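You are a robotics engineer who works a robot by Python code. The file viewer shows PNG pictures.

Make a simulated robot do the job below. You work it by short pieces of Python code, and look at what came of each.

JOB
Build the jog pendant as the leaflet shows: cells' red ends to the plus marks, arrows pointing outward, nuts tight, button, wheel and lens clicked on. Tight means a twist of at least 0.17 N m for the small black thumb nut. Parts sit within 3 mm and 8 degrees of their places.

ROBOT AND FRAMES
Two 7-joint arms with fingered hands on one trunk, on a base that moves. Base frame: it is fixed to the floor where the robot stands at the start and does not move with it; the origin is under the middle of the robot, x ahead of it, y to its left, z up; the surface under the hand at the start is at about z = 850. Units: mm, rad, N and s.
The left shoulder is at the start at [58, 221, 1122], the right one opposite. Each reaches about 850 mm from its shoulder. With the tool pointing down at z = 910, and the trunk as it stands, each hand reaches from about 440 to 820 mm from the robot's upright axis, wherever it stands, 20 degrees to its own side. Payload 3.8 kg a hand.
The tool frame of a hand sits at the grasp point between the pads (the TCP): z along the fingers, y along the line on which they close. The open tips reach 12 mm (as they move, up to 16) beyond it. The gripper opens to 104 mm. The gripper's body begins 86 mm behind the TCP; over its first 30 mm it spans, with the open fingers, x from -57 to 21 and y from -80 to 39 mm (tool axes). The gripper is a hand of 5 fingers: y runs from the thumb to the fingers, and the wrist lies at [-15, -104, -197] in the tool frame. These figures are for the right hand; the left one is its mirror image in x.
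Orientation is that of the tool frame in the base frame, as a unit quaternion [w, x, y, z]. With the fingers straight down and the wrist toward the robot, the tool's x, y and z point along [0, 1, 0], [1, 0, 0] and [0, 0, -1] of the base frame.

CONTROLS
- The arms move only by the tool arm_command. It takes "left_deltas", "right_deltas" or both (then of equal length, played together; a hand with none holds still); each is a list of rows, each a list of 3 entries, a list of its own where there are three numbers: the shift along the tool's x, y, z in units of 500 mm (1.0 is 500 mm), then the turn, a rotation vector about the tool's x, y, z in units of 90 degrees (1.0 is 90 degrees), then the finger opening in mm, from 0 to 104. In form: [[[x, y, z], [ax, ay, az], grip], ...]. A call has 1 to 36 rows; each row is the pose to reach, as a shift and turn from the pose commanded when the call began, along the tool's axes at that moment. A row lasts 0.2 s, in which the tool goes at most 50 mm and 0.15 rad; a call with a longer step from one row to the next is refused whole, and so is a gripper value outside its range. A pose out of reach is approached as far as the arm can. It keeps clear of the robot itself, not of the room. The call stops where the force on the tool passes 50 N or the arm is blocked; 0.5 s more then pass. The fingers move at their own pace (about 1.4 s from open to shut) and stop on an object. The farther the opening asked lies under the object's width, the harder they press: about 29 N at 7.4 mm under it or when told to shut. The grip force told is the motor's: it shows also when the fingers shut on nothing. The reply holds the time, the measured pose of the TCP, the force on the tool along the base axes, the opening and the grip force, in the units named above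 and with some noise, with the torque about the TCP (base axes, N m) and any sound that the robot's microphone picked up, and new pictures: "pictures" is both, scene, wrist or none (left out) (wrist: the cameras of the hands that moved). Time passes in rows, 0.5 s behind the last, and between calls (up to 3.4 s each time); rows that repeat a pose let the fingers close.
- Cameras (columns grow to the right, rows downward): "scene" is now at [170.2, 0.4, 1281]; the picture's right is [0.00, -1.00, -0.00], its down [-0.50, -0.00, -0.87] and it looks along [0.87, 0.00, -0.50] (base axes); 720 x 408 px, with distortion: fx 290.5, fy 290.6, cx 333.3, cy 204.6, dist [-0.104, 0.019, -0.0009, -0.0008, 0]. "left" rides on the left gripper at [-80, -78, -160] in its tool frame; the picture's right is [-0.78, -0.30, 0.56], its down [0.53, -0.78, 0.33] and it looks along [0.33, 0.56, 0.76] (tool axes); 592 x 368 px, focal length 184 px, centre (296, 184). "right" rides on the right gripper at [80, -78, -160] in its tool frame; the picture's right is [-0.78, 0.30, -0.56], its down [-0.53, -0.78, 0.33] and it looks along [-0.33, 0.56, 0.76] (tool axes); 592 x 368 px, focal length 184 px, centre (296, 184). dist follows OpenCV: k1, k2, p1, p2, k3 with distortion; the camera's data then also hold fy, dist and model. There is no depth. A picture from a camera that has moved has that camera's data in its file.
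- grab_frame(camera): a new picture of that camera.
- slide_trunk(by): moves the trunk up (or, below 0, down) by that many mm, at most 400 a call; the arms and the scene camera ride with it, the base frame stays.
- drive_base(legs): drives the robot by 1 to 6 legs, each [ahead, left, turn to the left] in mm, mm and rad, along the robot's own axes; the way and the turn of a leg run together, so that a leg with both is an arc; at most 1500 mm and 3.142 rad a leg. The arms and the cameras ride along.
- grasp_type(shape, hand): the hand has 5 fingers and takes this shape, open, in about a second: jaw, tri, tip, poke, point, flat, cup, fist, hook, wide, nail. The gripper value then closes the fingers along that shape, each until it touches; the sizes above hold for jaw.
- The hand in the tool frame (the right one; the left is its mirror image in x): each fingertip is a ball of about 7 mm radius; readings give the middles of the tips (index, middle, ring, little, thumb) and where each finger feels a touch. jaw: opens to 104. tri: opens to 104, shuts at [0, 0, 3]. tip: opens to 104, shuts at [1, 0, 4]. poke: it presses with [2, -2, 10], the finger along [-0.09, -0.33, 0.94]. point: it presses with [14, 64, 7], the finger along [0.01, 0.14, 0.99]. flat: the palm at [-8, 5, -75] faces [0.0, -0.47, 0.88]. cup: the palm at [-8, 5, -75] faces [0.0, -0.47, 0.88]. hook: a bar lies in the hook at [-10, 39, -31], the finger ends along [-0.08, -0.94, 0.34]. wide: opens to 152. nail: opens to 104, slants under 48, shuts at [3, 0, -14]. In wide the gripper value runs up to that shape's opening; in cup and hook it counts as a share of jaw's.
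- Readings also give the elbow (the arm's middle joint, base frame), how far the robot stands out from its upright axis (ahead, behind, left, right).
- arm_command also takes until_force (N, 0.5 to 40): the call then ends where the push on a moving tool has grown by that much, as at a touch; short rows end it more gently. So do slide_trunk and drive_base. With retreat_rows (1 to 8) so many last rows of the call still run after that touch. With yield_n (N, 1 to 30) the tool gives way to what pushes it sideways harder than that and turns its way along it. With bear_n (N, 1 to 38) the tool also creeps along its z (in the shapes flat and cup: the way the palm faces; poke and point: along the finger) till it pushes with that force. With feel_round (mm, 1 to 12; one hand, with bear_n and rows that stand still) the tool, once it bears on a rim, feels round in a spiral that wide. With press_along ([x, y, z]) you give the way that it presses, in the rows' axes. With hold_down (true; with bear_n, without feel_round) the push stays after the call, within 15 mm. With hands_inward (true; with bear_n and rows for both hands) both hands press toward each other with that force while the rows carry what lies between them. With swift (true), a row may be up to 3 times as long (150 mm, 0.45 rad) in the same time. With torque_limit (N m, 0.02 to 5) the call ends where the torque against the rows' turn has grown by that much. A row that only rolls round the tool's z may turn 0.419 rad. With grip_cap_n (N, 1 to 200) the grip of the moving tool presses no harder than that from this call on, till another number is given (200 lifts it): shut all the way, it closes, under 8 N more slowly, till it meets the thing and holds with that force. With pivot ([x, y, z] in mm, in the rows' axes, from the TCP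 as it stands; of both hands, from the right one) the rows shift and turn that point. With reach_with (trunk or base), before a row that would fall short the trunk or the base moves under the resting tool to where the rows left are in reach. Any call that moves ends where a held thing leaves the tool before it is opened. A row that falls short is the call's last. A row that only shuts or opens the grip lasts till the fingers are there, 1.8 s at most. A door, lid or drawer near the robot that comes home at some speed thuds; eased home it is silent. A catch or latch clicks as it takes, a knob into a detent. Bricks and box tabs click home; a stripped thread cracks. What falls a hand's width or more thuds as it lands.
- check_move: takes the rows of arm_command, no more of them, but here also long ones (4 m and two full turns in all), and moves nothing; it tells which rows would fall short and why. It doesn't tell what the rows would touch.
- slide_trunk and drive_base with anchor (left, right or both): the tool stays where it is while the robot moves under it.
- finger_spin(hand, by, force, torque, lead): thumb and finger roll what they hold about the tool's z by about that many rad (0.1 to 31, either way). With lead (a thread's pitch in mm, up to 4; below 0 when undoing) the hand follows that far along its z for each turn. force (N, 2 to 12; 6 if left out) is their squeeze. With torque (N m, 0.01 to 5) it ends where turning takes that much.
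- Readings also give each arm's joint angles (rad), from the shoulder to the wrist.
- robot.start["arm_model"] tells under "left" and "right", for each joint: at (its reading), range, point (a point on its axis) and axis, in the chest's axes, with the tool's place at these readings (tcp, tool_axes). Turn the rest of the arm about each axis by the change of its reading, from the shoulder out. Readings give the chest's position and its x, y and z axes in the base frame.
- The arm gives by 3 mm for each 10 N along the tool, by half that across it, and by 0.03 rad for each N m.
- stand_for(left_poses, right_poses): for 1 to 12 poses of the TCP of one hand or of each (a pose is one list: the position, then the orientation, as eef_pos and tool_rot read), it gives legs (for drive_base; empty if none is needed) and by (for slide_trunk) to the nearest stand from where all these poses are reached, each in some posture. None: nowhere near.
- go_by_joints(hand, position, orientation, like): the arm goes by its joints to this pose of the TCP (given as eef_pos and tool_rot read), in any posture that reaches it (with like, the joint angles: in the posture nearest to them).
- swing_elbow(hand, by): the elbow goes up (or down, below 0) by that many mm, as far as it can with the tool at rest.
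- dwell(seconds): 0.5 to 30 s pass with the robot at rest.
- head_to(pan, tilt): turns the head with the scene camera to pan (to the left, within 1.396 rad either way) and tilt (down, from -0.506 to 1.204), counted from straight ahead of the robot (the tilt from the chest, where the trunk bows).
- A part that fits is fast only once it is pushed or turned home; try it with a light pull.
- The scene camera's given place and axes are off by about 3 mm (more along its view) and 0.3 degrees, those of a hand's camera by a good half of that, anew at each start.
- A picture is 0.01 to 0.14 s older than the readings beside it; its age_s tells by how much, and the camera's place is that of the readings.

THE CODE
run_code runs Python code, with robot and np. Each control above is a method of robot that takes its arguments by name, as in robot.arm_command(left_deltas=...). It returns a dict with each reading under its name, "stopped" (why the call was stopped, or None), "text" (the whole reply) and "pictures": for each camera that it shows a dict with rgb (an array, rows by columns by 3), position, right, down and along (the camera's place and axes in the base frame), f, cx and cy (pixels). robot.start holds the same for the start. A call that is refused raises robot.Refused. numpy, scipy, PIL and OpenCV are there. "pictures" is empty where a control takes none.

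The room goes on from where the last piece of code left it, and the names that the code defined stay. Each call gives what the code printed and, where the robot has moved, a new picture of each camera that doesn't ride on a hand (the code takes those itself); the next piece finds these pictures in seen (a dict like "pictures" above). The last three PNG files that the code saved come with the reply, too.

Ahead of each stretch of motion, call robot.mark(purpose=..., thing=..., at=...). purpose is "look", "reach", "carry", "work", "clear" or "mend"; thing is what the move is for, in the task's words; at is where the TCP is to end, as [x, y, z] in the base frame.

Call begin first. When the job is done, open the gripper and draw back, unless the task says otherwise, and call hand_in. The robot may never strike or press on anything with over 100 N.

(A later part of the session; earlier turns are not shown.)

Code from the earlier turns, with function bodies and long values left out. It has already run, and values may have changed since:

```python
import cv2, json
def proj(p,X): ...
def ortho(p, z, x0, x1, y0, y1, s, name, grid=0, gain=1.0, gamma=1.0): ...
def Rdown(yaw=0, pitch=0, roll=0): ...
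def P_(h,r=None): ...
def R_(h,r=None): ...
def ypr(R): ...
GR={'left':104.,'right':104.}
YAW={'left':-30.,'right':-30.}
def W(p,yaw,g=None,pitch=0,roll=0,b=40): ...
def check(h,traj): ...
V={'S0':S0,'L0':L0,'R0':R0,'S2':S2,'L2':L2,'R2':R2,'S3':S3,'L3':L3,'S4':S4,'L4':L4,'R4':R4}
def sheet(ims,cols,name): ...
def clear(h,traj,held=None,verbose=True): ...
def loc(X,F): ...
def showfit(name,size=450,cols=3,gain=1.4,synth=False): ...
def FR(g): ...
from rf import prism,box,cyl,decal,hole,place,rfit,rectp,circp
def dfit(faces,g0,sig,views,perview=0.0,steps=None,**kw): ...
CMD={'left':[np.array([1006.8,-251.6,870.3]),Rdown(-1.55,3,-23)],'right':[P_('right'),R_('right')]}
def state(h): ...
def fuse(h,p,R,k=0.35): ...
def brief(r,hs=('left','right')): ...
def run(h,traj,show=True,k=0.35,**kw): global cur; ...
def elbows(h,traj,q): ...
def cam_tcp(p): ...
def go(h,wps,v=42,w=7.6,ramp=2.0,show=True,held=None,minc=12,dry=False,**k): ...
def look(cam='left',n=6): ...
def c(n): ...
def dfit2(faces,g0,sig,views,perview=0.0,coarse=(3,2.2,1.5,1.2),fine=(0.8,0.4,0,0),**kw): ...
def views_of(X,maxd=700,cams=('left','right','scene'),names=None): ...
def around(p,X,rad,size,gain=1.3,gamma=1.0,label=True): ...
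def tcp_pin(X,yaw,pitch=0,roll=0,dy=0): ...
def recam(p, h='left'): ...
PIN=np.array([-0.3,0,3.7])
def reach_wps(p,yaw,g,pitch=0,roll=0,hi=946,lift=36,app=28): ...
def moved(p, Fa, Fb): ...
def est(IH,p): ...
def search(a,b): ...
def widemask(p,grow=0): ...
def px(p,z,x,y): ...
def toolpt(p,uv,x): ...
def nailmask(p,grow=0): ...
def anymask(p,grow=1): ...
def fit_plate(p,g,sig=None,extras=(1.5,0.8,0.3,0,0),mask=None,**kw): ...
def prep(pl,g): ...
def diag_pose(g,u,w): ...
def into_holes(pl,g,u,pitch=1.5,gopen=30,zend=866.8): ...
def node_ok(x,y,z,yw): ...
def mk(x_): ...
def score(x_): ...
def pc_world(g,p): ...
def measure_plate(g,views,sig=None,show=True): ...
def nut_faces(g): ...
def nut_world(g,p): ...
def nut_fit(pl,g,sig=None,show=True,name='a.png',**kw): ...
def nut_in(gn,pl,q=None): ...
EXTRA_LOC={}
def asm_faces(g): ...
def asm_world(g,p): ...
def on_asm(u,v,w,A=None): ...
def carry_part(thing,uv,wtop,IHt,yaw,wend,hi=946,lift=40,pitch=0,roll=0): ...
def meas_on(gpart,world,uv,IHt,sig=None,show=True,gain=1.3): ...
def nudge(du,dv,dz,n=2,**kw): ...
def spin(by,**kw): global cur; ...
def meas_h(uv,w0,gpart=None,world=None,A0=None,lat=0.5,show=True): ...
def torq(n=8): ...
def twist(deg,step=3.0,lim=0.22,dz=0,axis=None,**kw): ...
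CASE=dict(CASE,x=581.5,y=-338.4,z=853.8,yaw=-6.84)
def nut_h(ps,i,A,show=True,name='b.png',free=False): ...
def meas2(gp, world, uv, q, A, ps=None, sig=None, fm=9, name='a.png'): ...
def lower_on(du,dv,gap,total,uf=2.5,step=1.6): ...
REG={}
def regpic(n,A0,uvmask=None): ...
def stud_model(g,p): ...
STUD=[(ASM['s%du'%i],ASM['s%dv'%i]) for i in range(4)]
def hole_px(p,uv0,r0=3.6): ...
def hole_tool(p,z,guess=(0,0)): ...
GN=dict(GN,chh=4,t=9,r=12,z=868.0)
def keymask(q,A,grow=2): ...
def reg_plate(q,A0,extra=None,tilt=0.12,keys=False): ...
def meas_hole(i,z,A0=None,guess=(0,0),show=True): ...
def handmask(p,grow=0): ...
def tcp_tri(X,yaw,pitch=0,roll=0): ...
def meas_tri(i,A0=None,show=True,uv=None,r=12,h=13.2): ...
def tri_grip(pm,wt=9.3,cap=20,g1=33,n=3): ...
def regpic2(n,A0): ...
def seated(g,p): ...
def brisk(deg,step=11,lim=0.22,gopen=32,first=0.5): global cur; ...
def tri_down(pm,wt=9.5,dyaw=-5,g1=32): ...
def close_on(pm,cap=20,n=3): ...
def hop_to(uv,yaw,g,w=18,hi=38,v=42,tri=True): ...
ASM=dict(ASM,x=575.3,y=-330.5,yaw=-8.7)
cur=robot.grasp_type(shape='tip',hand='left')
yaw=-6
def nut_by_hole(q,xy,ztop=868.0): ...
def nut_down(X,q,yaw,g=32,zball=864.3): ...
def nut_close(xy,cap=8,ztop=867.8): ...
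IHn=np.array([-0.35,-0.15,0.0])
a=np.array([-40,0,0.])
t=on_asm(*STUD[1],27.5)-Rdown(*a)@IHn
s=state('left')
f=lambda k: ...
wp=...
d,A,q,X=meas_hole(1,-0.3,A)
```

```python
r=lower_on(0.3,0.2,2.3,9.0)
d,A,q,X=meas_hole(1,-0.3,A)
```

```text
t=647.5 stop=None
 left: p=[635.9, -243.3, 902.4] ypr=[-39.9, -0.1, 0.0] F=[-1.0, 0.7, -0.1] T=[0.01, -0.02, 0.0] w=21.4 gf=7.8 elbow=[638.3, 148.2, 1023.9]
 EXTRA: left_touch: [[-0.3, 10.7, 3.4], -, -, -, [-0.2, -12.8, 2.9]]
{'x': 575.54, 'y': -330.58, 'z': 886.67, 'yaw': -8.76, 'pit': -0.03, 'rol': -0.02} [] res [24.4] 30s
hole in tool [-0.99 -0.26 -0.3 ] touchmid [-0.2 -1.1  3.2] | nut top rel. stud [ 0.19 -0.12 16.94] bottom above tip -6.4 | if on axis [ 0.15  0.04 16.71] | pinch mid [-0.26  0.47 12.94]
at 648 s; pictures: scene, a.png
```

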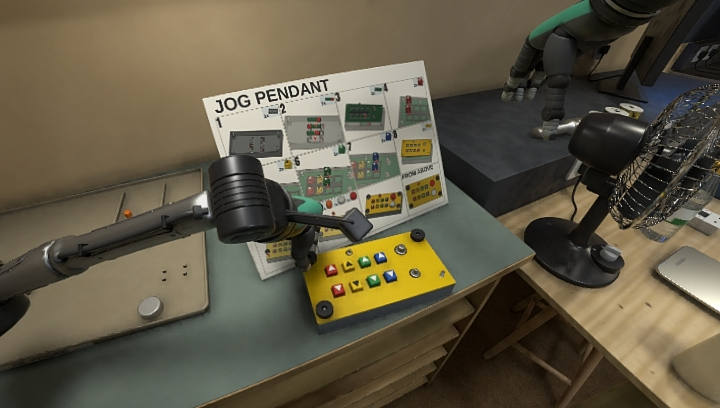

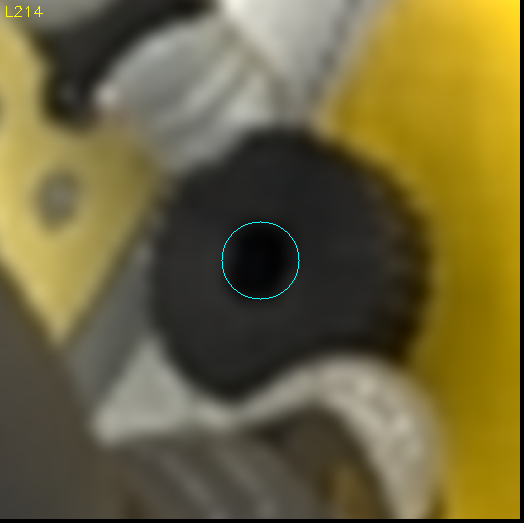

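```python
robot.mark(purpose='work',thing='far left thumb nut, screw it down',at=(P_('left')-[0,0,2.5]).round(1).tolist())
r=spin(20,force=6,torque=0.06,lead=0.9)
EXTRA_LOC['s1']=place(nut_faces(dict(GN,t=8.6,chh=4.8)),(np.array([*STUD[1],13.4]),np.eye(3)))
pl=look('left',8); q=recam(pl); A=reg_plate(q,A,None,tilt=0.08)
print('pinch mid',(loc(q['tcp']+q['Rt']@PIN,FR(A))-[*STUD[1],0]).round(2))
REG[q['name']]=moved(q,FR(A),(np.zeros(3),np.eye(3)))
gs=dfit(seated,dict(u=STUD[1][0],v=STUD[1][1],h=13.5,r=11.9,t=8.6,sh=10.3),dict(u=.3,v=.3,h=2),[REG[q['name']]],masks={q['name']:handmask(pl,2)},ss=6,extras=(0.6,0,0)); showfit('a.png',500,1,1.7)
```

```text
t=704.9 stop=the twist at the wrist rose to the torque asked for
 left: p=[636.1, -242.2, 900.2] ypr=[-39.9, -0.1, 0.0] F=[0.8, -0.7, -0.2] T=[0.0, 0.01, -0.03] w=30.1 gf=0.0 elbow=[634.3, 149.4, 1023.1]
 EXTRA: fingers rolled: 18.675 | strokes: 29
[-5.9, 20.4, 3.8] [3.9, -20.5, 2.4]
{'x': 575.63, 'y': -329.91, 'z': 885.73, 'yaw': -8.77, 'pit': 0.0, 'rol': 0.08} [] res [22.6] 22s
pinch mid [-0.07  0.63 11.07]
{'u': -95.77, 'v': 45.83, 'h': 12.71} [] res [8.8] 0s
at 705 s; pictures: scene, a.png
```

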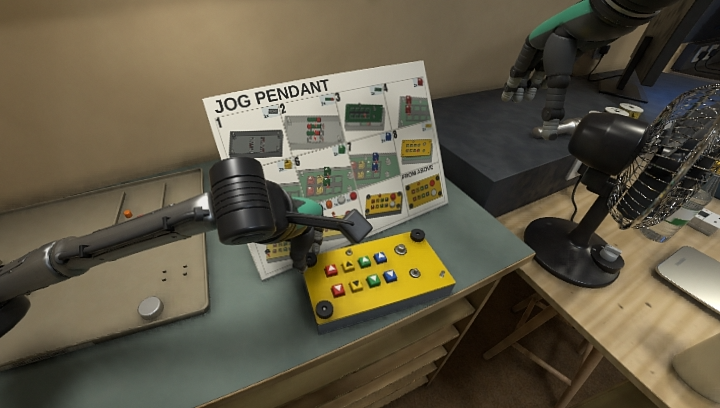

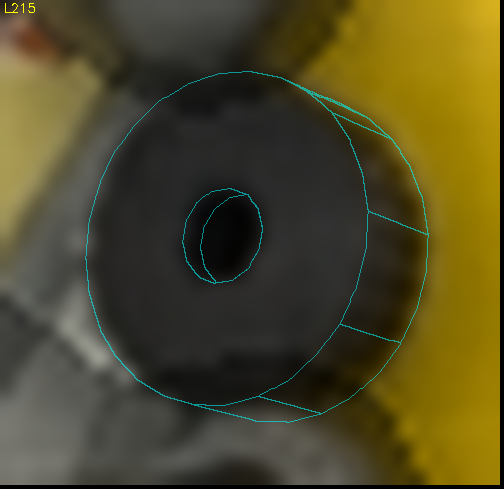

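```python
X4=[874,369.5,864]
vs=[(V[n]['read']['time_s'],n,s) for s,n,uv in views_of(X4,maxd=900) if 'read' in V[n] and V[n]['read']['time_s']>330]; vs.sort(); print([(t,n,round(s,2)) for t,n,s in vs])
sheet([around(c(n),X4,70,240,1.7) for t,n,s in vs[-18:]],6,'a.png')
```

```text
[(331.5, 'L143', np.float64(0.66)), (331.5, 'L145', np.float64(0.66)), (333.3, 'L147', np.float64(0.68)), (335.1, 'L148', np.float64(0.69)), (336.0, 'L149', np.float64(0.69)), (337.6, 'L150', np.float64(0.69)), (342.7, 'L151', np.float64(0.72)), (344.9, 'L152', np.float64(0.78)), (346.4, 'L153', np.float64(0.78)), (348.9, 'L154', np.float64(0.71)), (352.2, 'L155', np.float64(0.69)), (355.0, 'L156', np.float64(0.72)), (356.8, 'L157', np.float64(0.69)), (358.8, 'L158', np.float64(0.49)), (368.3, 'L167', np.float64(0.51)), (371.1, 'L169', np.float64(0.52)), (374.0, 'L170', np.float64(0.3)), (374.7, 'L171', np.float64(0.3)), (376.8, 'L172', np.float64(0.3)), (401.2, 'L173', np.float64(0.3))]
at 705 s; pictures: a.png
```

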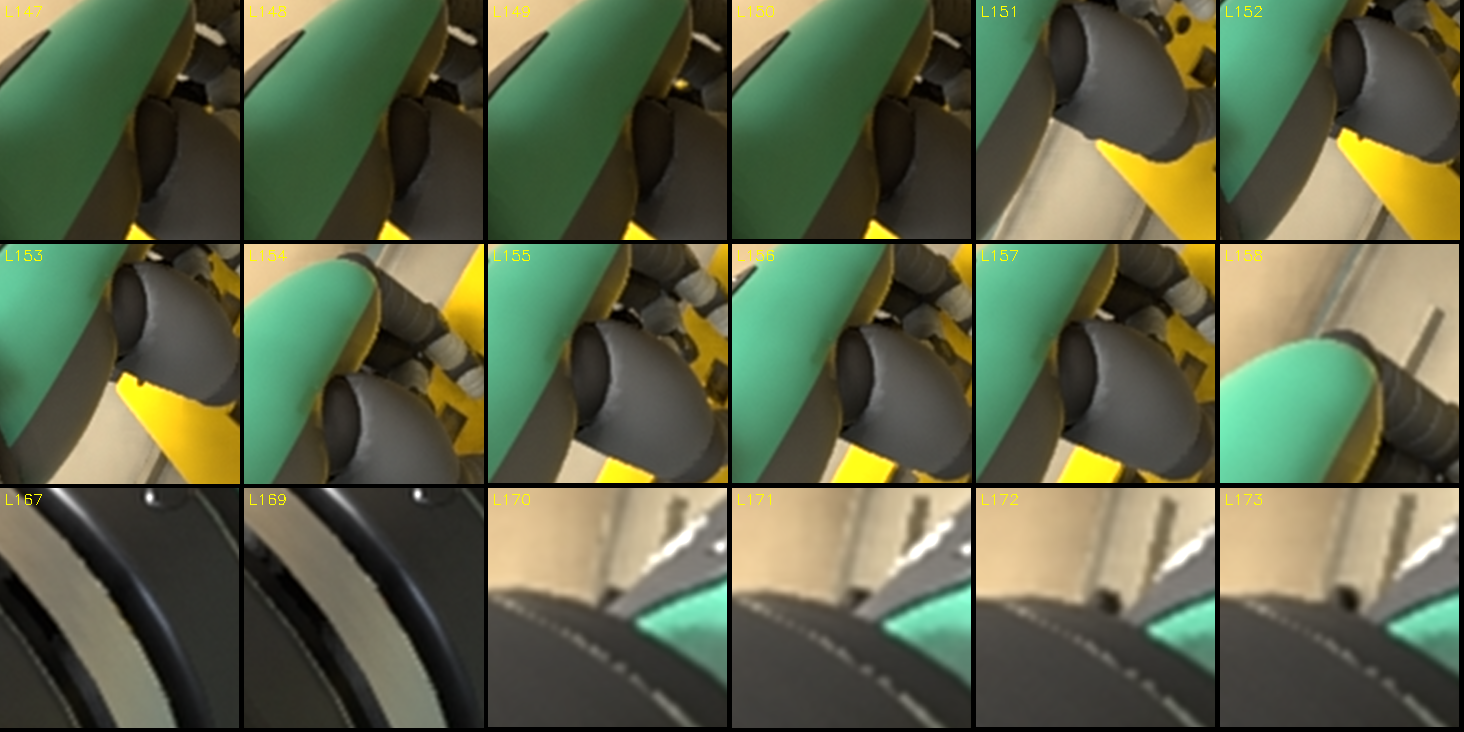

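```python
ims=[ortho(c(n),862,820,930,300,430,3.5,None,grid=10,gain=1.5) for n in ('L84','L172','L173')]; sheet(ims,3,'a.png')
for yw in (-5,5,15,25,40):
    p=tcp_pin([874,376,882],yw); wp=reach_wps(p,yw,34,lift=34); wp[1]['v'][:2]=[622,-170]
    print(yw,end=' '); tr=go('left',wp,dry=True)
```

```text
-5 clear leaf-hand,leaf-arm,back,left [ 25. 155. 194.  23.] held [] elbow zmin 1027.0 end [ 456.  357. 1169.] rows 20 every row is in reach
5 clear leaf-hand,leaf-arm,back,left [ 25. 155. 198.  35.] held [] elbow zmin 1027.0 end [ 455.  356. 1180.] rows 20 every row is in reach
15 clear leaf-hand,leaf-arm,back,left [ 25. 155. 198.  31.] held [] elbow zmin 1027.0 end [ 457.  354. 1187.] rows 20 every row is in reach
25 clear leaf-hand,leaf-arm,back,left [ 25. 155. 199.  29.] held [] elbow zmin 1027.0 end [ 461.  352. 1188.] rows 20 every row is in reach
40 clear leaf-hand,leaf-arm,back,left [ 26. 155. 201.  29.] held [] elbow zmin 1027.0 end [ 472.  349. 1183.] rows 20 every row is in reach
at 705 s; pictures: scene, a.png
```

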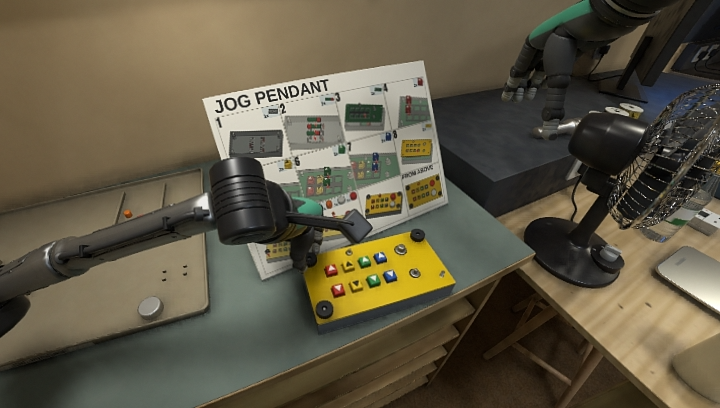

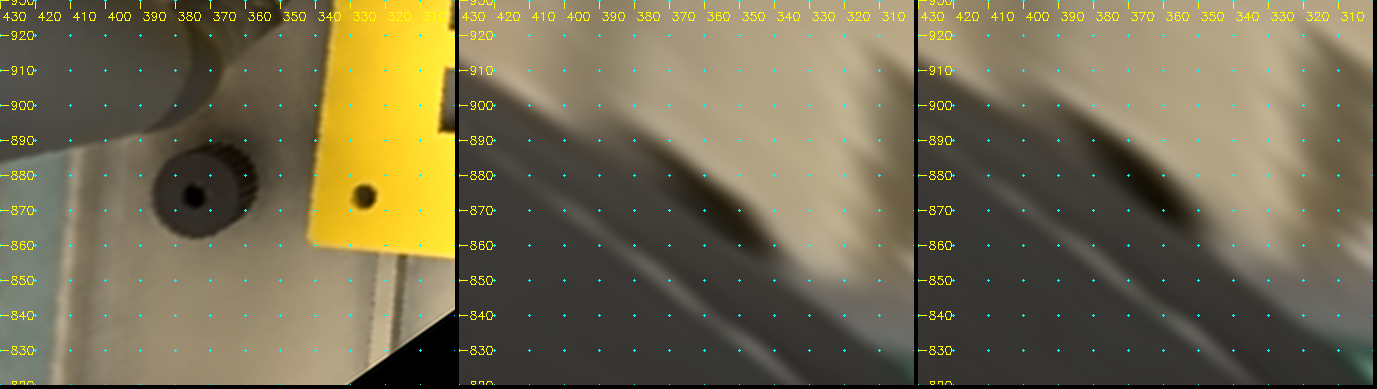

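```python
yaw=8
p=tcp_pin([875,371,882],yaw)
robot.mark(purpose='reach',thing='fourth black thumb nut',at=tcp_pin([875,371,864.3],yaw).round(1).tolist())
wp=reach_wps(p,yaw,34,lift=32,app=24); wp[0]['v'][6]=34; wp[1]['v'][:2]=[622,-165]
r=go('left',wp)
pl=look('left',8); q=recam(pl)
sheet([around(q,[875,371,866],55,800,1.8)],1,'b.png')
gn=dfit2(nut_world,dict(GN,x=875,y=371),dict(x=5,y=5,z=0.3),[q],masks={q['name']:handmask(pl,0.7)},ss=4,coarse=(5,3,2,1.2)); showfit('a.png',400,1,1.8)
X=nut_by_hole(q,(gn['x'],gn['y']),867.8)
```

```text
t=709.3 stop=None
 left: p=[873.8, 372.7, 886.7] ypr=[7.9, 0.1, -0.1] F=[-0.1, -0.7, -0.1] T=[-0.02, -0.02, 0.0] w=36.0 gf=0.0 elbow=[453.7, 357.5, 1181.2]
{'x': 875.29, 'y': 369.57, 'z': 867.56} [] res [7.1] 0s
nut at [875.08 369.16 867.8 ] in tool [-3.2   0.58 18.78]
at 709 s; pictures: scene, b.png, a.png
```

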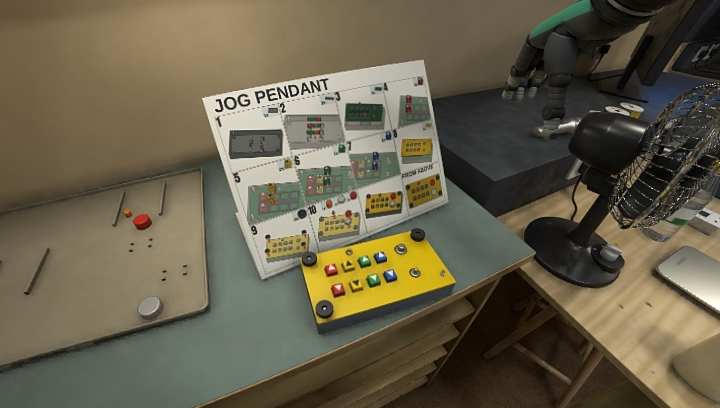

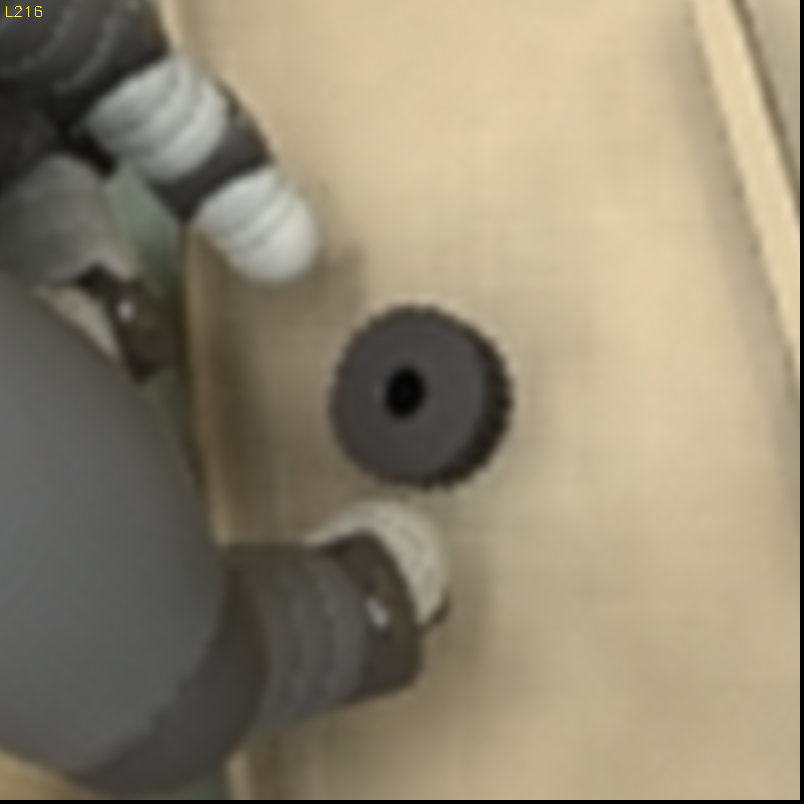

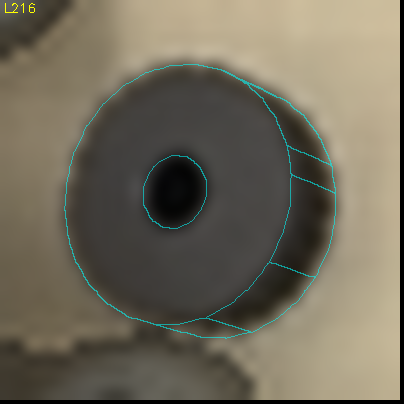

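```python
psB=look('scene',10)
r=nut_down(X,q,yaw,g=33)
IHn=nut_close(X[:2])
pl=look('left',4); hm=handmask(pl,1); t0,R0=cam_tcp(pl); ims=[]
for yw in (-15,-45,-75,-105):
    t=on_asm(*STUD[3],27); qq=moved(pl,(t0,R0),(t,Rdown(yw))); im=np.zeros((368,592,3),np.uint8)
    for f_ in asm_world(ASM,qq):
        if ((f_[0]-qq['position'])@qq['along']).min()>10: cv2.polylines(im,[np.int32(np.array(proj(qq,f_[0]))*4)],True,(0,255,255),1,8,2)
    im[hm]=(im[hm]*0.2+[60,60,60]).astype(np.uint8); cv2.putText(im,str(yw),(5,20),0,0.7,(255,255,0),1); ims.append(im)
sheet(ims,2,'a.png')
```

```text
t=710.5 stop=None
 left: p=[875.7, 370.0, 866.9] ypr=[8.3, -0.0, 0.0] F=[0.0, -0.3, 0.1] T=[-0.03, 0.01, -0.01] w=33.8 gf=0.2 elbow=[459.1, 355.0, 1174.6]
nut at [874.45 369.29 867.8 ] in tool [-0.02 -1.24 -0.37]
t=712.0 stop=None
 left: p=[875.7, 370.0, 867.1] ypr=[8.3, -0.0, 0.0] F=[0.5, -0.6, -0.1] T=[0.0, 0.0, 0.01] w=22.8 gf=7.9 elbow=[459.1, 355.0, 1174.6]
 EXTRA: left_mean force: [0.1, 0.05, 0.07] | left_touch: [[0.3, 14.0, 3.8], -, -, -, [0.1, -9.8, 3.1]] | right_mean force: [0.21, -0.16, 0.09]
hole in tool [ 0.19  2.41 -0.29] touchmid [0.2 2.1 3.4] tipmid [-0.3  1.3  2.8]
at 712 s; pictures: scene, a.png
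```

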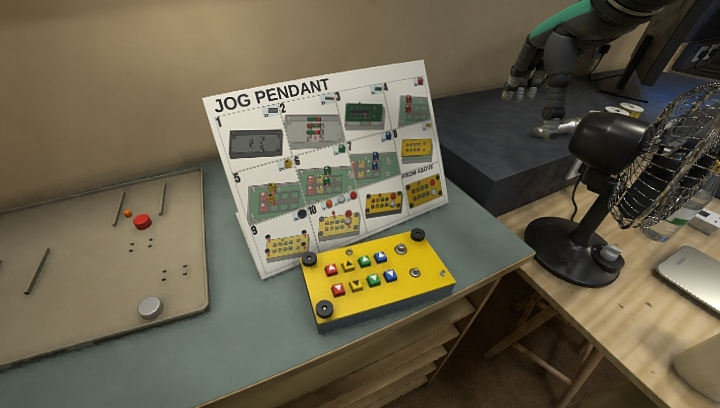

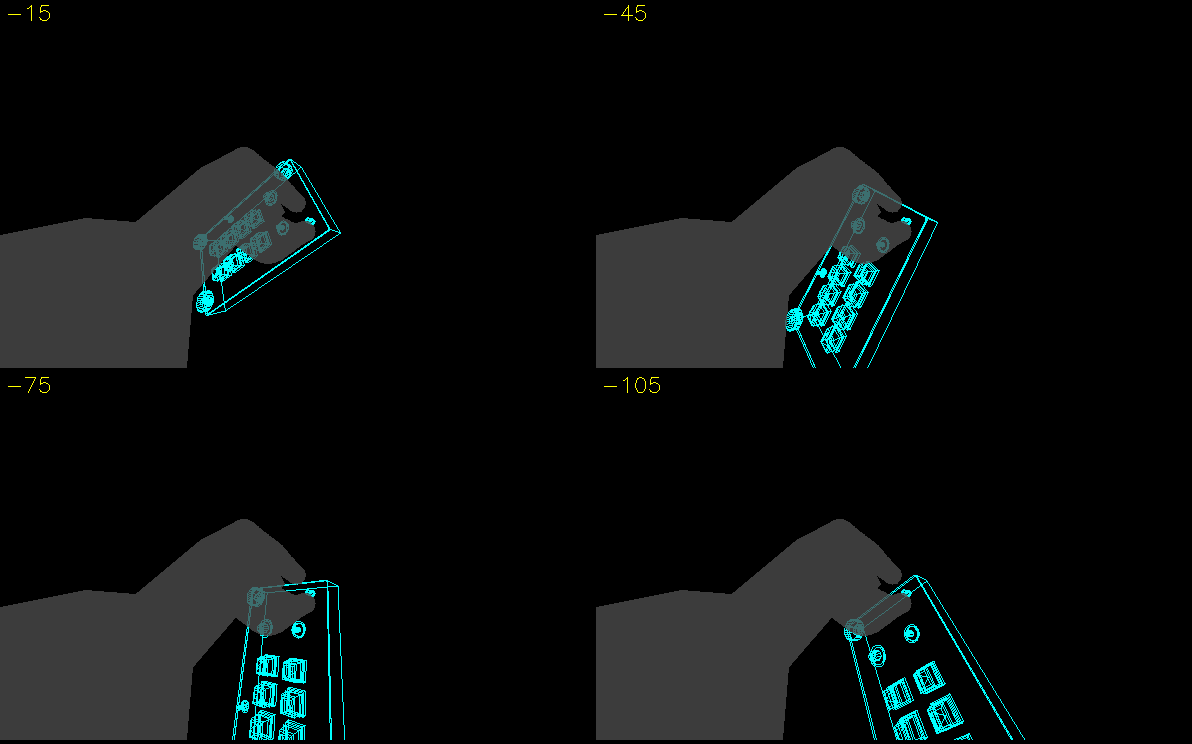

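```python
IHn=np.array([0.1,2.2,-0.5]); a=np.array([-75,0,0.]); t=on_asm(*STUD[3],27.8)-Rdown(*a)@IHn
robot.mark(purpose='carry',thing='black thumb nut onto the near right stud',at=(t-[0,0,11]).round(1).tolist())
s=state('left'); f=lambda k:s[3]+(a[0]-s[3])*k
wp=[W(s[:3]+[0,-2,40],s[3],None,b=20),W([790,120,950],f(0.3),None,b=80),W([690,-68,946],f(0.55),None,b=60),W([600,-200,944],f(0.75),None,b=60),W(t+[2,6,24],f(0.99),None,b=20),W(t,a[0],None)]
r=go('left',wp)
d,A,q,X=meas_hole(3,-0.5,guess=(0.1,2))
```

```text
t=717.2 stop=None
 left: p=[520.7, -417.1, 914.3] ypr=[-75.1, 0.1, 0.1] F=[-0.1, 0.6, -0.7] T=[0.03, -0.03, 0.0] w=21.6 gf=8.2 elbow=[627.1, -16.5, 1024.5]
 EXTRA: left_touch: [[0.2, 14.5, 4.4], -, -, -, [-0.1, -9.7, 2.9]]
{'x': 574.97, 'y': -330.49, 'z': 887.78, 'yaw': -8.86, 'pit': -0.03, 'rol': 0.05} [] res [16.2] 9s
hole in tool [-0.27  2.52 -0.5 ] touchmid [0.  2.4 3.6] | nut top rel. stud [ 0.25  1.19 26.86] bottom above tip 3.6 | if on axis [-0.19  0.07 28.52] | pinch mid [-2.05  0.17 22.66]
at 717 s; pictures: scene, a.png
```

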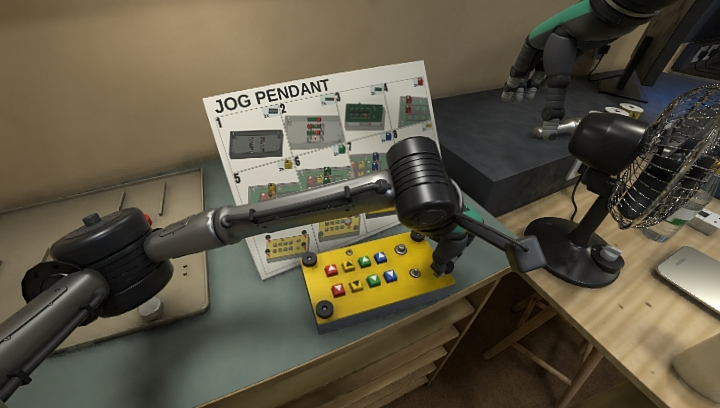

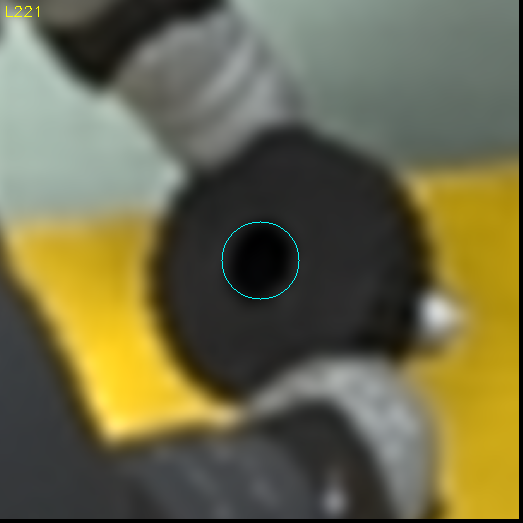

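```python
r=nudge(-0.1,-1.0,-2.0,until_force=3)
d,A,q,X=meas_hole(3,-0.5,A,guess=(0,2.4)); showfit('b.png',800,1,1.2)
Xw=q['tcp']+q['Rt']@X; A_=reg_plate(q,A,nut_world(dict(GN,x=Xw[0],y=Xw[1],z=Xw[2]),q),tilt=0.05,keys=True); print((loc(Xw,FR(A_))-[*STUD[3],0]).round(2))
```

```text
t=717.9 stop=None
 left: p=[518.6, -417.8, 911.8] ypr=[-75.1, 0.4, 0.2] F=[-0.8, 0.7, 0.4] T=[0.0, 0.01, -0.02] w=22.9 gf=8.1 elbow=[625.2, -19.2, 1021.1]
 EXTRA: left_touch: [[-1.0, 13.8, 2.5], -, -, -, [-0.3, -10.2, 3.0]]
{'x': 574.98, 'y': -330.36, 'z': 886.95, 'yaw': -8.73, 'pit': -0.03, 'rol': -0.06} [] res [16.2] 7s
hole in tool [-0.    2.03 -0.5 ] touchmid [-0.6  1.8  2.8] | nut top rel. stud [ 0.37 -0.51 25.53] bottom above tip 2.2 | if on axis [ 0.49 -0.19 25.05] | pinch mid [-1.36 -1.58 21.32]
{'x': 575.18, 'y': -330.46, 'z': 886.69, 'yaw': -8.71, 'pit': -0.05, 'rol': -0.01} [] res [17.7] 7s
[ 0.29 -0.74 25.79]
at 718 s; pictures: scene, a.png, b.png
```

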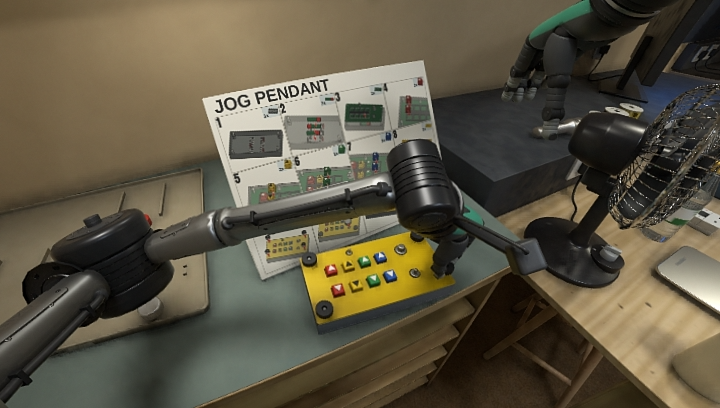

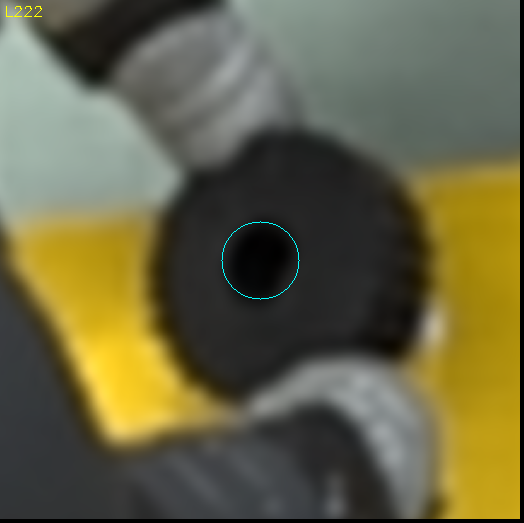

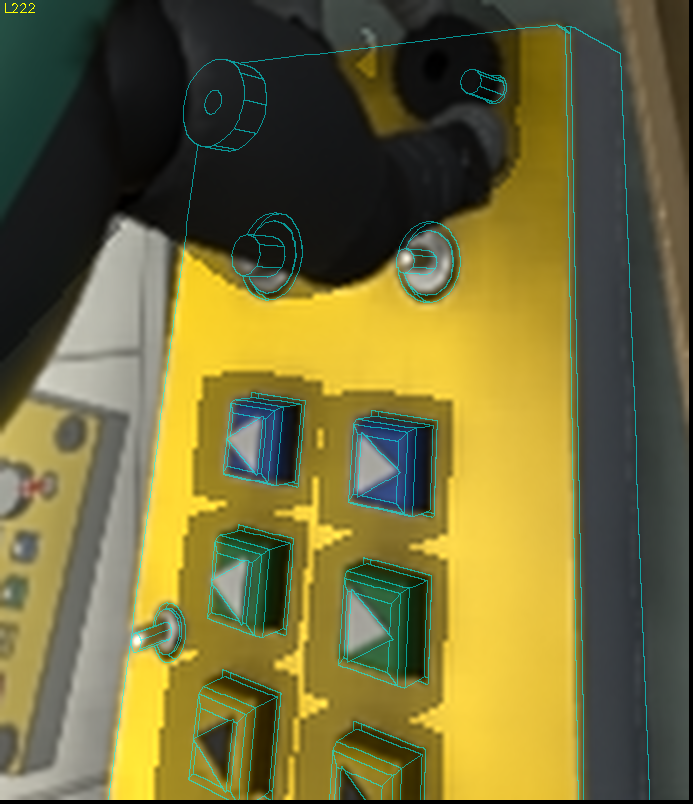

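```python
r=lower_on(-0.15,0.55,2.3,9.0)
d,A,q,X=meas_hole(3,-0.5,A,guess=(0,2))
```

```text
t=719.8 stop=None
 left: p=[520.4, -417.6, 902.7] ypr=[-75.1, 0.4, 0.2] F=[-0.1, 1.3, 1.0] T=[0.05, -0.01, 0.0] w=21.6 gf=8.0 elbow=[624.2, -14.5, 1021.0]
 EXTRA: left_touch: [[0.8, 13.4, 3.4], -, -, -, [0.0, -10.8, 3.1]]
{'x': 575.08, 'y': -330.16, 'z': 887.13, 'yaw': -8.72, 'pit': -0.02, 'rol': -0.06} [] res [17.8] 8s
hole in tool [ 0.17  1.75 -0.5 ] touchmid [0.4 1.3 3.2] | nut top rel. stud [-0.06  0.65 16.29] bottom above tip -7.0 | if on axis [-0.27  0.1  17.1 ] | pinch mid [-1.47 -0.46 12.08]
at 720 s; pictures: scene, a.png
```

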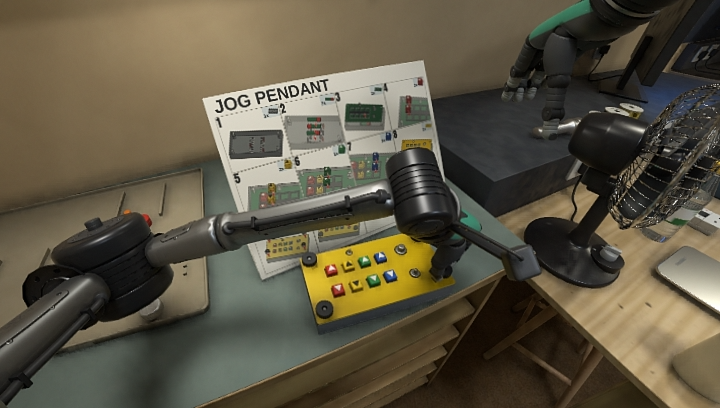

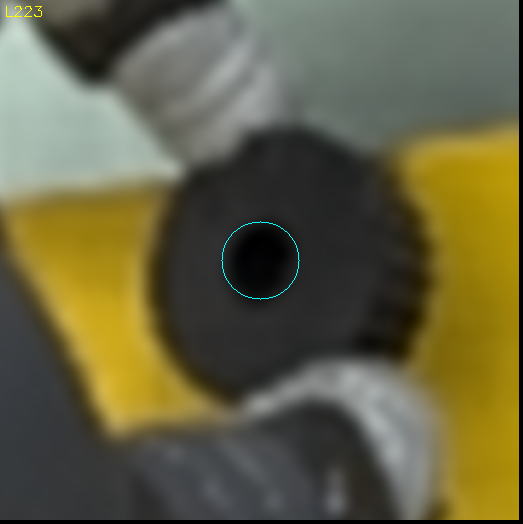

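```python
robot.mark(purpose='work',thing='near right thumb nut, screw it down',at=(P_('left')+[0.5,-1.3,-2]).round(1).tolist())
r=nudge(1.2,0.55,0.2,n=1,show=False)
r=spin(20,force=6,torque=0.06,lead=0.7)
EXTRA_LOC['s3']=place(nut_faces(dict(GN,t=8.6,chh=4.8)),(np.array([*STUD[3],13.4]),np.eye(3)))
pl=look('left',8); q=recam(pl); A=reg_plate(q,A,None,tilt=0.08)
print('pinch mid',(loc(q['tcp']+q['Rt']@PIN,FR(A))-[*STUD[3],0]).round(2))
REG[q['name']]=moved(q,FR(A),(np.zeros(3),np.eye(3)))
gs=dfit(seated,dict(u=STUD[3][0],v=STUD[3][1],h=13.5,r=11.9,t=8.6,sh=10.3),dict(u=.3,v=.3,h=2),[REG[q['name']]],masks={q['name']:handmask(pl,2)},ss=6,extras=(0.6,0,0)); showfit('a.png',500,1,1.7)
```

```text
t=777.5 stop=the twist at the wrist rose to the torque asked for
 left: p=[520.2, -418.5, 899.9] ypr=[-75.1, 0.4, 0.2] F=[0.0, 0.2, 0.0] T=[-0.03, -0.04, -0.03] w=22.6 gf=0.1 elbow=[626.6, -15.7, 1019.6]
 EXTRA: fingers rolled: 18.605 | strokes: 29
[-8.6, 20.7, 4.0] [7.8, -17.9, 3.8]
{'x': 575.33, 'y': -330.48, 'z': 885.91, 'yaw': -8.85, 'pit': -0.02, 'rol': -0.02} [] res [16.3] 8s
pinch mid [-0.25 -0.39 10.85]
{'u': 95.91, 'v': -40.83, 'h': 13.05} [] res [8.8] 0s
at 778 s; pictures: scene, a.png
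```

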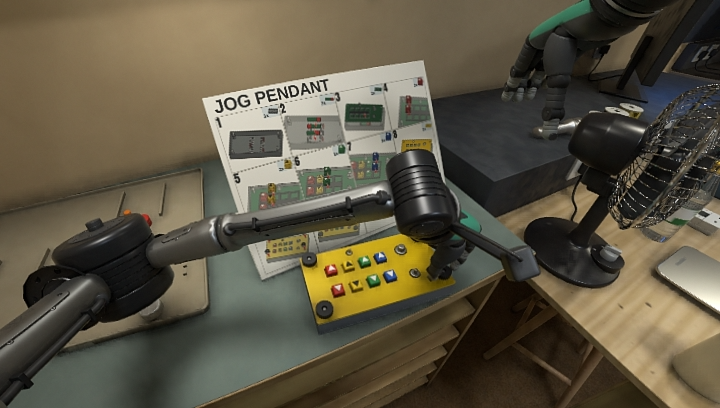

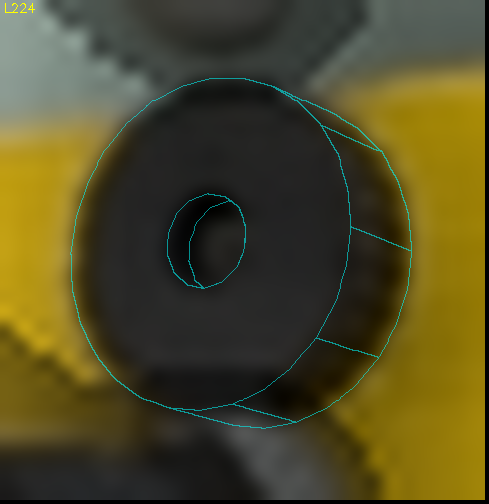

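```python
ASM=dict(ASM,x=575.3,y=-330.4,yaw=-8.75); CASE.update(x=575.3,y=-330.4,yaw=-8.75)
Xn=on_asm(*STUD[3],13.2)
robot.mark(purpose='reach',thing='near right thumb nut, with three fingers',at=tcp_tri(on_asm(*STUD[3],10.3),-62).round(1).tolist())
s=state('left')
r=go('left',[W(s[:3]+[0,0,3],s[3],32,0,0,b=2),W(s[:3]+[0,0,16],s[3]+2,36,0,0,b=8),W(Xn+[0,0,25],-56,44,0,0)],v=22,show=False)
cur=robot.grasp_type(shape='tri',hand='left'); GR['left']=104.0
s=state('left'); p=tcp_tri(on_asm(*STUD[3],18),-59); tr=[]
for k,g_ in zip((0.05,0.15,0.3,0.55,0.85,1),(88,72,57,43,35,35)):
    t=s.copy(); t[:3]+=(p-s[:3])*k; t[3:6]=[s[3]+(-59-s[3])*k,0,0]; t[6]=g_; tr.append(t)
r=run('left',np.array(tr))
pm,A,q=meas_tri(3)
r=tri_down(pm,wt=10.0,dyaw=-3)
pm,A,q=meas_tri(3)
```

```text
t=781.9 stop=None
 left: p=[519.6, -418.8, 909.2] ypr=[-59.0, -0.3, 0.3] F=[0.4, 0.0, 0.0] T=[0.01, 0.01, 0.01] w=33.6 gf=0.1 elbow=[616.4, -38.5, 1017.7]
{'x': 575.2, 'y': -330.69, 'z': 886.47, 'yaw': -8.88, 'pit': -0.06, 'rol': 0.03} [] res [20.4] 13s
grip centre rel. post [-0.21 -0.27 18.46] tips [[-8.3, 24.5, 4.1], [8.6, 23.0, 3.1], [0.2, -24.0, 2.9]]
t=782.7 stop=None
 left: p=[519.9, -419.8, 900.3] ypr=[-61.9, -0.0, 0.0] F=[0.9, -0.4, -0.3] T=[0.0, 0.01, 0.03] w=31.9 gf=0.1 elbow=[618.8, -29.7, 1015.0]
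{'x': 575.37, 'y': -330.23, 'z': 886.53, 'yaw': -9.0, 'pit': -0.05, 'rol': 0.0} [] res [19.1] 10s
grip centre rel. post [0.79 0.5  9.95] tips [[-7.9, 23.0, 4.2], [9.0, 24.1, 3.4], [0.2, -24.0, 2.9]]
at 783 s; pictures: scene, a.png
```

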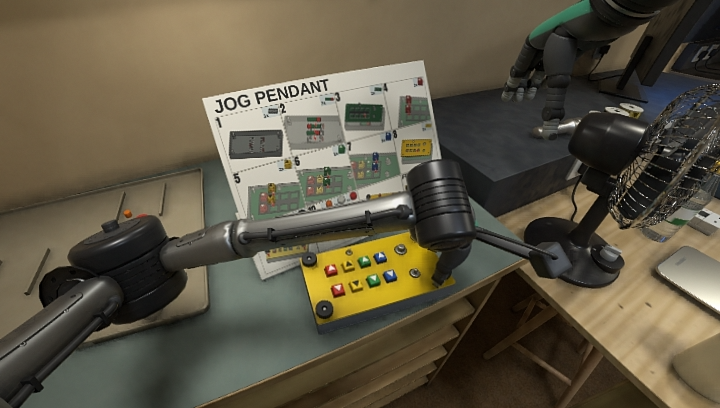

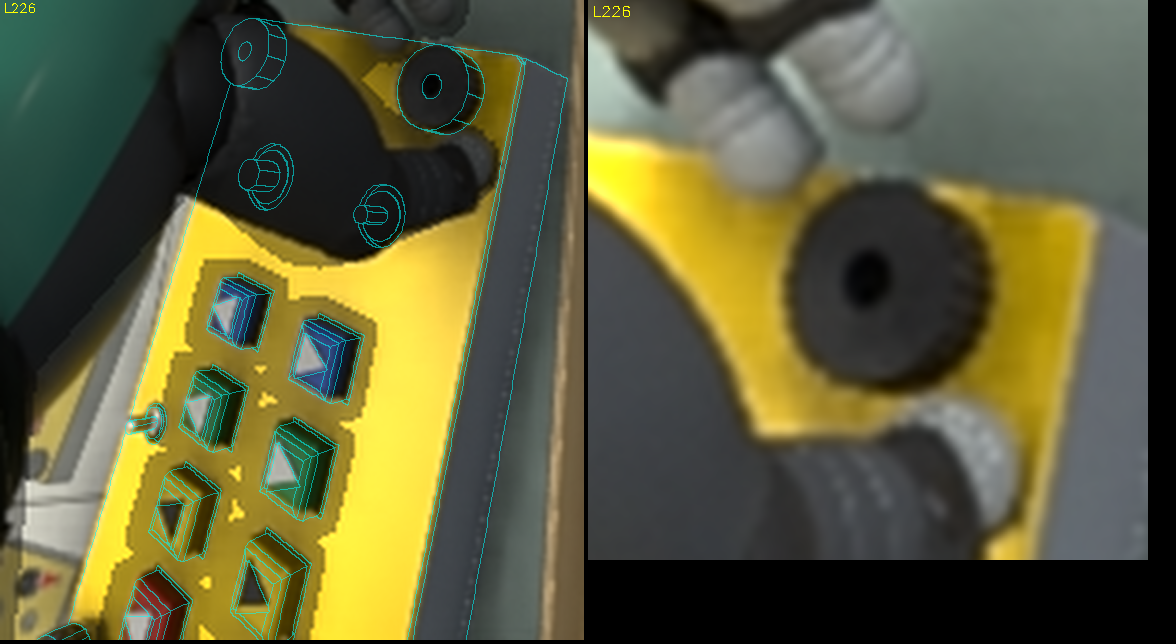

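```python
def tighten(first=58,more=30,maxtot=120,lim=0.22,gopen=31,step=11):
    global cur
    y0=ypr(R_('left'))[0]; tot=0; L_=lim; deg=first; log=[]
    while True:
        angs=[]; a=0
        while a<deg-1e-6:
            a=min(deg,a+(step*0.5 if not angs else step)); angs.append(a)
        r=robot.arm_command(left_deltas=[[[0,0,0],[0,0,a/90],0] for a in angs],torque_limit=L_); cur=r; log.append((r,L_))
        tot=(y0-ypr(R_('left'))[0]+180)%360-180; Tz=r['left_ft_torque'][2]; th=r['left_fingertips'][4][0]
        if r['stopped'] or abs(th)>6 or np.hypot(*r['left_force'][:2])>6 or tot+more>maxtot+3 or r['left_grip_width']<11 or Tz>0.25: break
        L_=max(0.04,lim+0.01-Tz); deg=more
    r=robot.arm_command(left_deltas=[[[0,0,0],[0,0,0],gopen]]); cur=r
    GR['left']=float(gopen); YAW['left']-=tot; fuse('left',P_('left'),R_('left'),1.0)
    for x,l in log: print('limit',round(l,2)); brief(x,('left',)); print('tips',[x['left_fingertips'][k] for k in (0,1,4)])
    print('turned',round(tot,1)); brief(r,('left',))
s=state('left'); tr=np.array([np.r_[s[:3],y_,0,0,20] for y_ in np.linspace(-62,-185,12)]); print(check('left',tr)); o=clear('left',tr); print(elbows('left',tr,cur['left_joint angles'])[:,2].min())
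assert o[:,:2].min()>15
robot.mark(purpose='work',thing='near right thumb nut, tighten it',at=P_('left').round(1).tolist())
r=close_on(pm*0.7,cap=20,n=4)
tighten()
pm,A,q=meas_tri(3)
```

```text
every row is in reach
min clear: leaf-hand, leaf-arm, backwall, leftwall, table, [ikerr max], held: leaf, wall, table [108.  93. 414. 346.  39.   0.] ikmax 0.1 argmin [10  7  4  0  0  2] n 12 elbow end [ 575. -119. 1065.]
1014.887265263467
t=784.3 stop=None
 left: p=[518.8, -418.0, 900.6] ypr=[-61.9, -0.1, -0.1] F=[-2.0, 0.9, -0.3] T=[0.01, 0.0, 0.02] w=17.5 gf=20.0 elbow=[616.7, -28.9, 1013.5]
 EXTRA: left_mean force: [-1.35, 1.4, 0.33] | left_touch: [[-6.2, 11.6, 4.0], [7.1, 12.4, 2.8], -, -, [0.0, -10.7, 2.3]] | right_mean force: [-0.18, 0.07, 0.18]
tips [[-8.7, 15.8, 3.8], [10.0, 16.3, 3.2], [-1.0, -15.1, 1.8]]
limit 0.22
t=786.3 stop=stopped in row 6 (left hand): the torque grew by the amount asked; the commanded pose is now the measured one
 left: p=[520.7, -418.6, 900.5] ypr=[-114.6, 0.3, -0.2] F=[2.9, 0.1, 0.6] T=[0.01, -0.02, 0.25] w=16.9 gf=19.7 elbow=[627.1, -11.3, 1022.4]
 EXTRA: left_touch: [[-8.3, 11.7, 3.6], [5.7, 11.4, 3.1], -, -, [-3.5, -10.6, 3.6]] | stopped in row 6 (left hand): the torque grew by the amount asked; the commanded pose is now the measured one
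tips [[-8.7, 15.8, 3.8], [9.6, 12.8, 2.3], [-4.4, -14.6, 2.9]]
turned 52.7
t=787.8 stop=None
 left: p=[520.2, -419.3, 900.2] ypr=[-115.0, 0.3, -0.2] F=[-0.6, 0.0, -0.5] T=[0.03, 0.04, 0.03] w=33.1 gf=0.0 elbow=[628.2, -15.4, 1021.1]
 EXTRA: left_mean force: [0.94, -0.31, 0.59] | right_mean force: [-0.17, 0.12, -0.11]
{'x': 575.0, 'y': -331.54, 'z': 885.49, 'yaw': -8.96, 'pit': -0.0, 'rol': 0.15} [] res [20.9] 15s
grip centre rel. post [-0.87  0.35 11.4 ] tips [[-8.8, 21.8, 4.4], [7.6, 22.8, 2.8], [-1.1, -24.5, 3.2]]
at 788 s; pictures: scene, a.png
```

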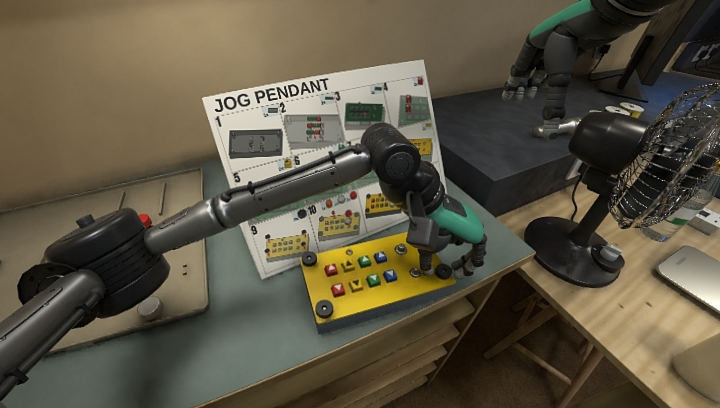

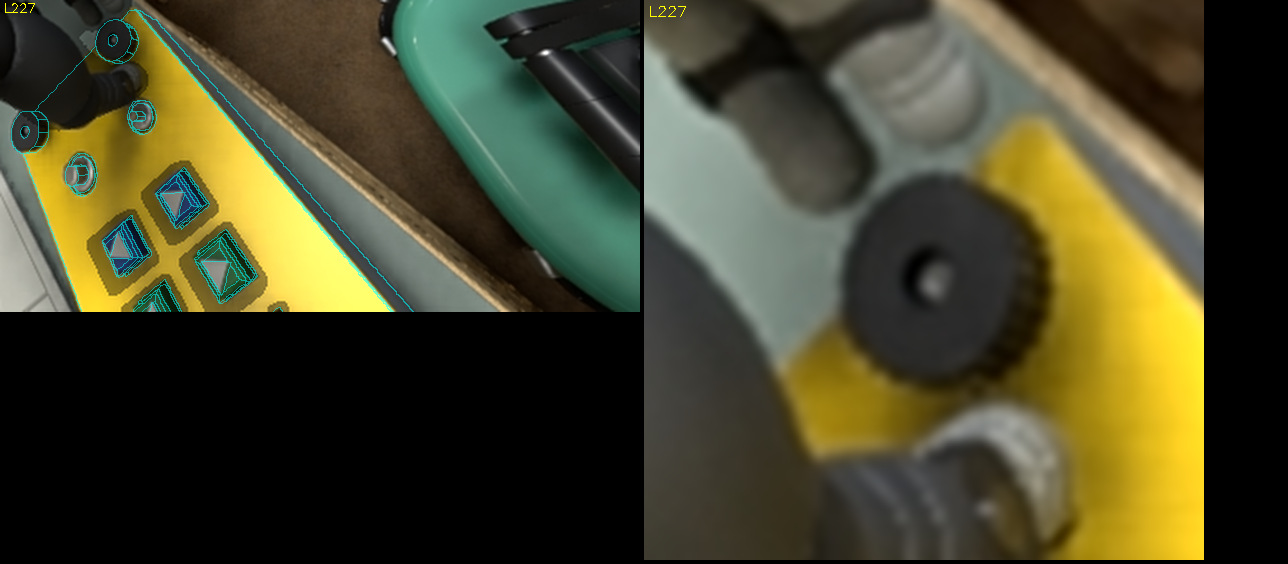

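```python
ASM=dict(ASM,x=575.2,y=-330.6,yaw=-8.9); CASE.update(x=575.2,y=-330.6,yaw=-8.9)
robot.mark(purpose='work',thing='far right thumb nut, check it is tight',at=tcp_tri(on_asm(*STUD[2],10.2),-70).round(1).tolist())
r=hop_to(STUD[2],-66,34,w=19,hi=32,v=34)
pm,A,q=meas_tri(2,uv=(95.6,40.8),show=False)
r=tri_down(pm,wt=10.2,dyaw=-4)
pm,A,q=meas_tri(2,uv=(95.6,40.8))
```

```text
t=790.2 stop=None
 left: p=[601.1, -430.8, 908.0] ypr=[-66.1, -0.0, -0.1] F=[0.4, 0.4, 0.3] T=[0.01, -0.03, -0.01] w=33.4 gf=0.1 elbow=[630.3, -12.8, 1039.3]
{'x': 575.09, 'y': -330.97, 'z': 886.33, 'yaw': -8.99, 'pit': 0.01, 'rol': -0.18} [] res [22.9] 8s
grip centre rel. post [-0.88  0.34 18.81] tips [[-9.2, 24.3, 4.2], [7.4, 24.3, 4.2], [-0.2, -24.0, 3.2]]
t=791.1 stop=None
 left: p=[600.6, -432.0, 899.1] ypr=[-69.9, -0.2, 0.0] F=[-0.3, 0.9, -0.6] T=[-0.01, 0.02, -0.01] w=32.9 gf=0.1 elbow=[635.9, -11.0, 1031.6]
{'x': 574.92, 'y': -331.09, 'z': 886.05, 'yaw': -8.81, 'pit': 0.03, 'rol': 0.16} [] res [25.5] 9s
grip centre rel. post [ 0.15  0.23 10.13] tips [[-8.7, 23.0, 4.0], [8.6, 22.8, 3.9], [-0.2, -24.0, 3.2]]
at 791 s; pictures: scene, a.png
```

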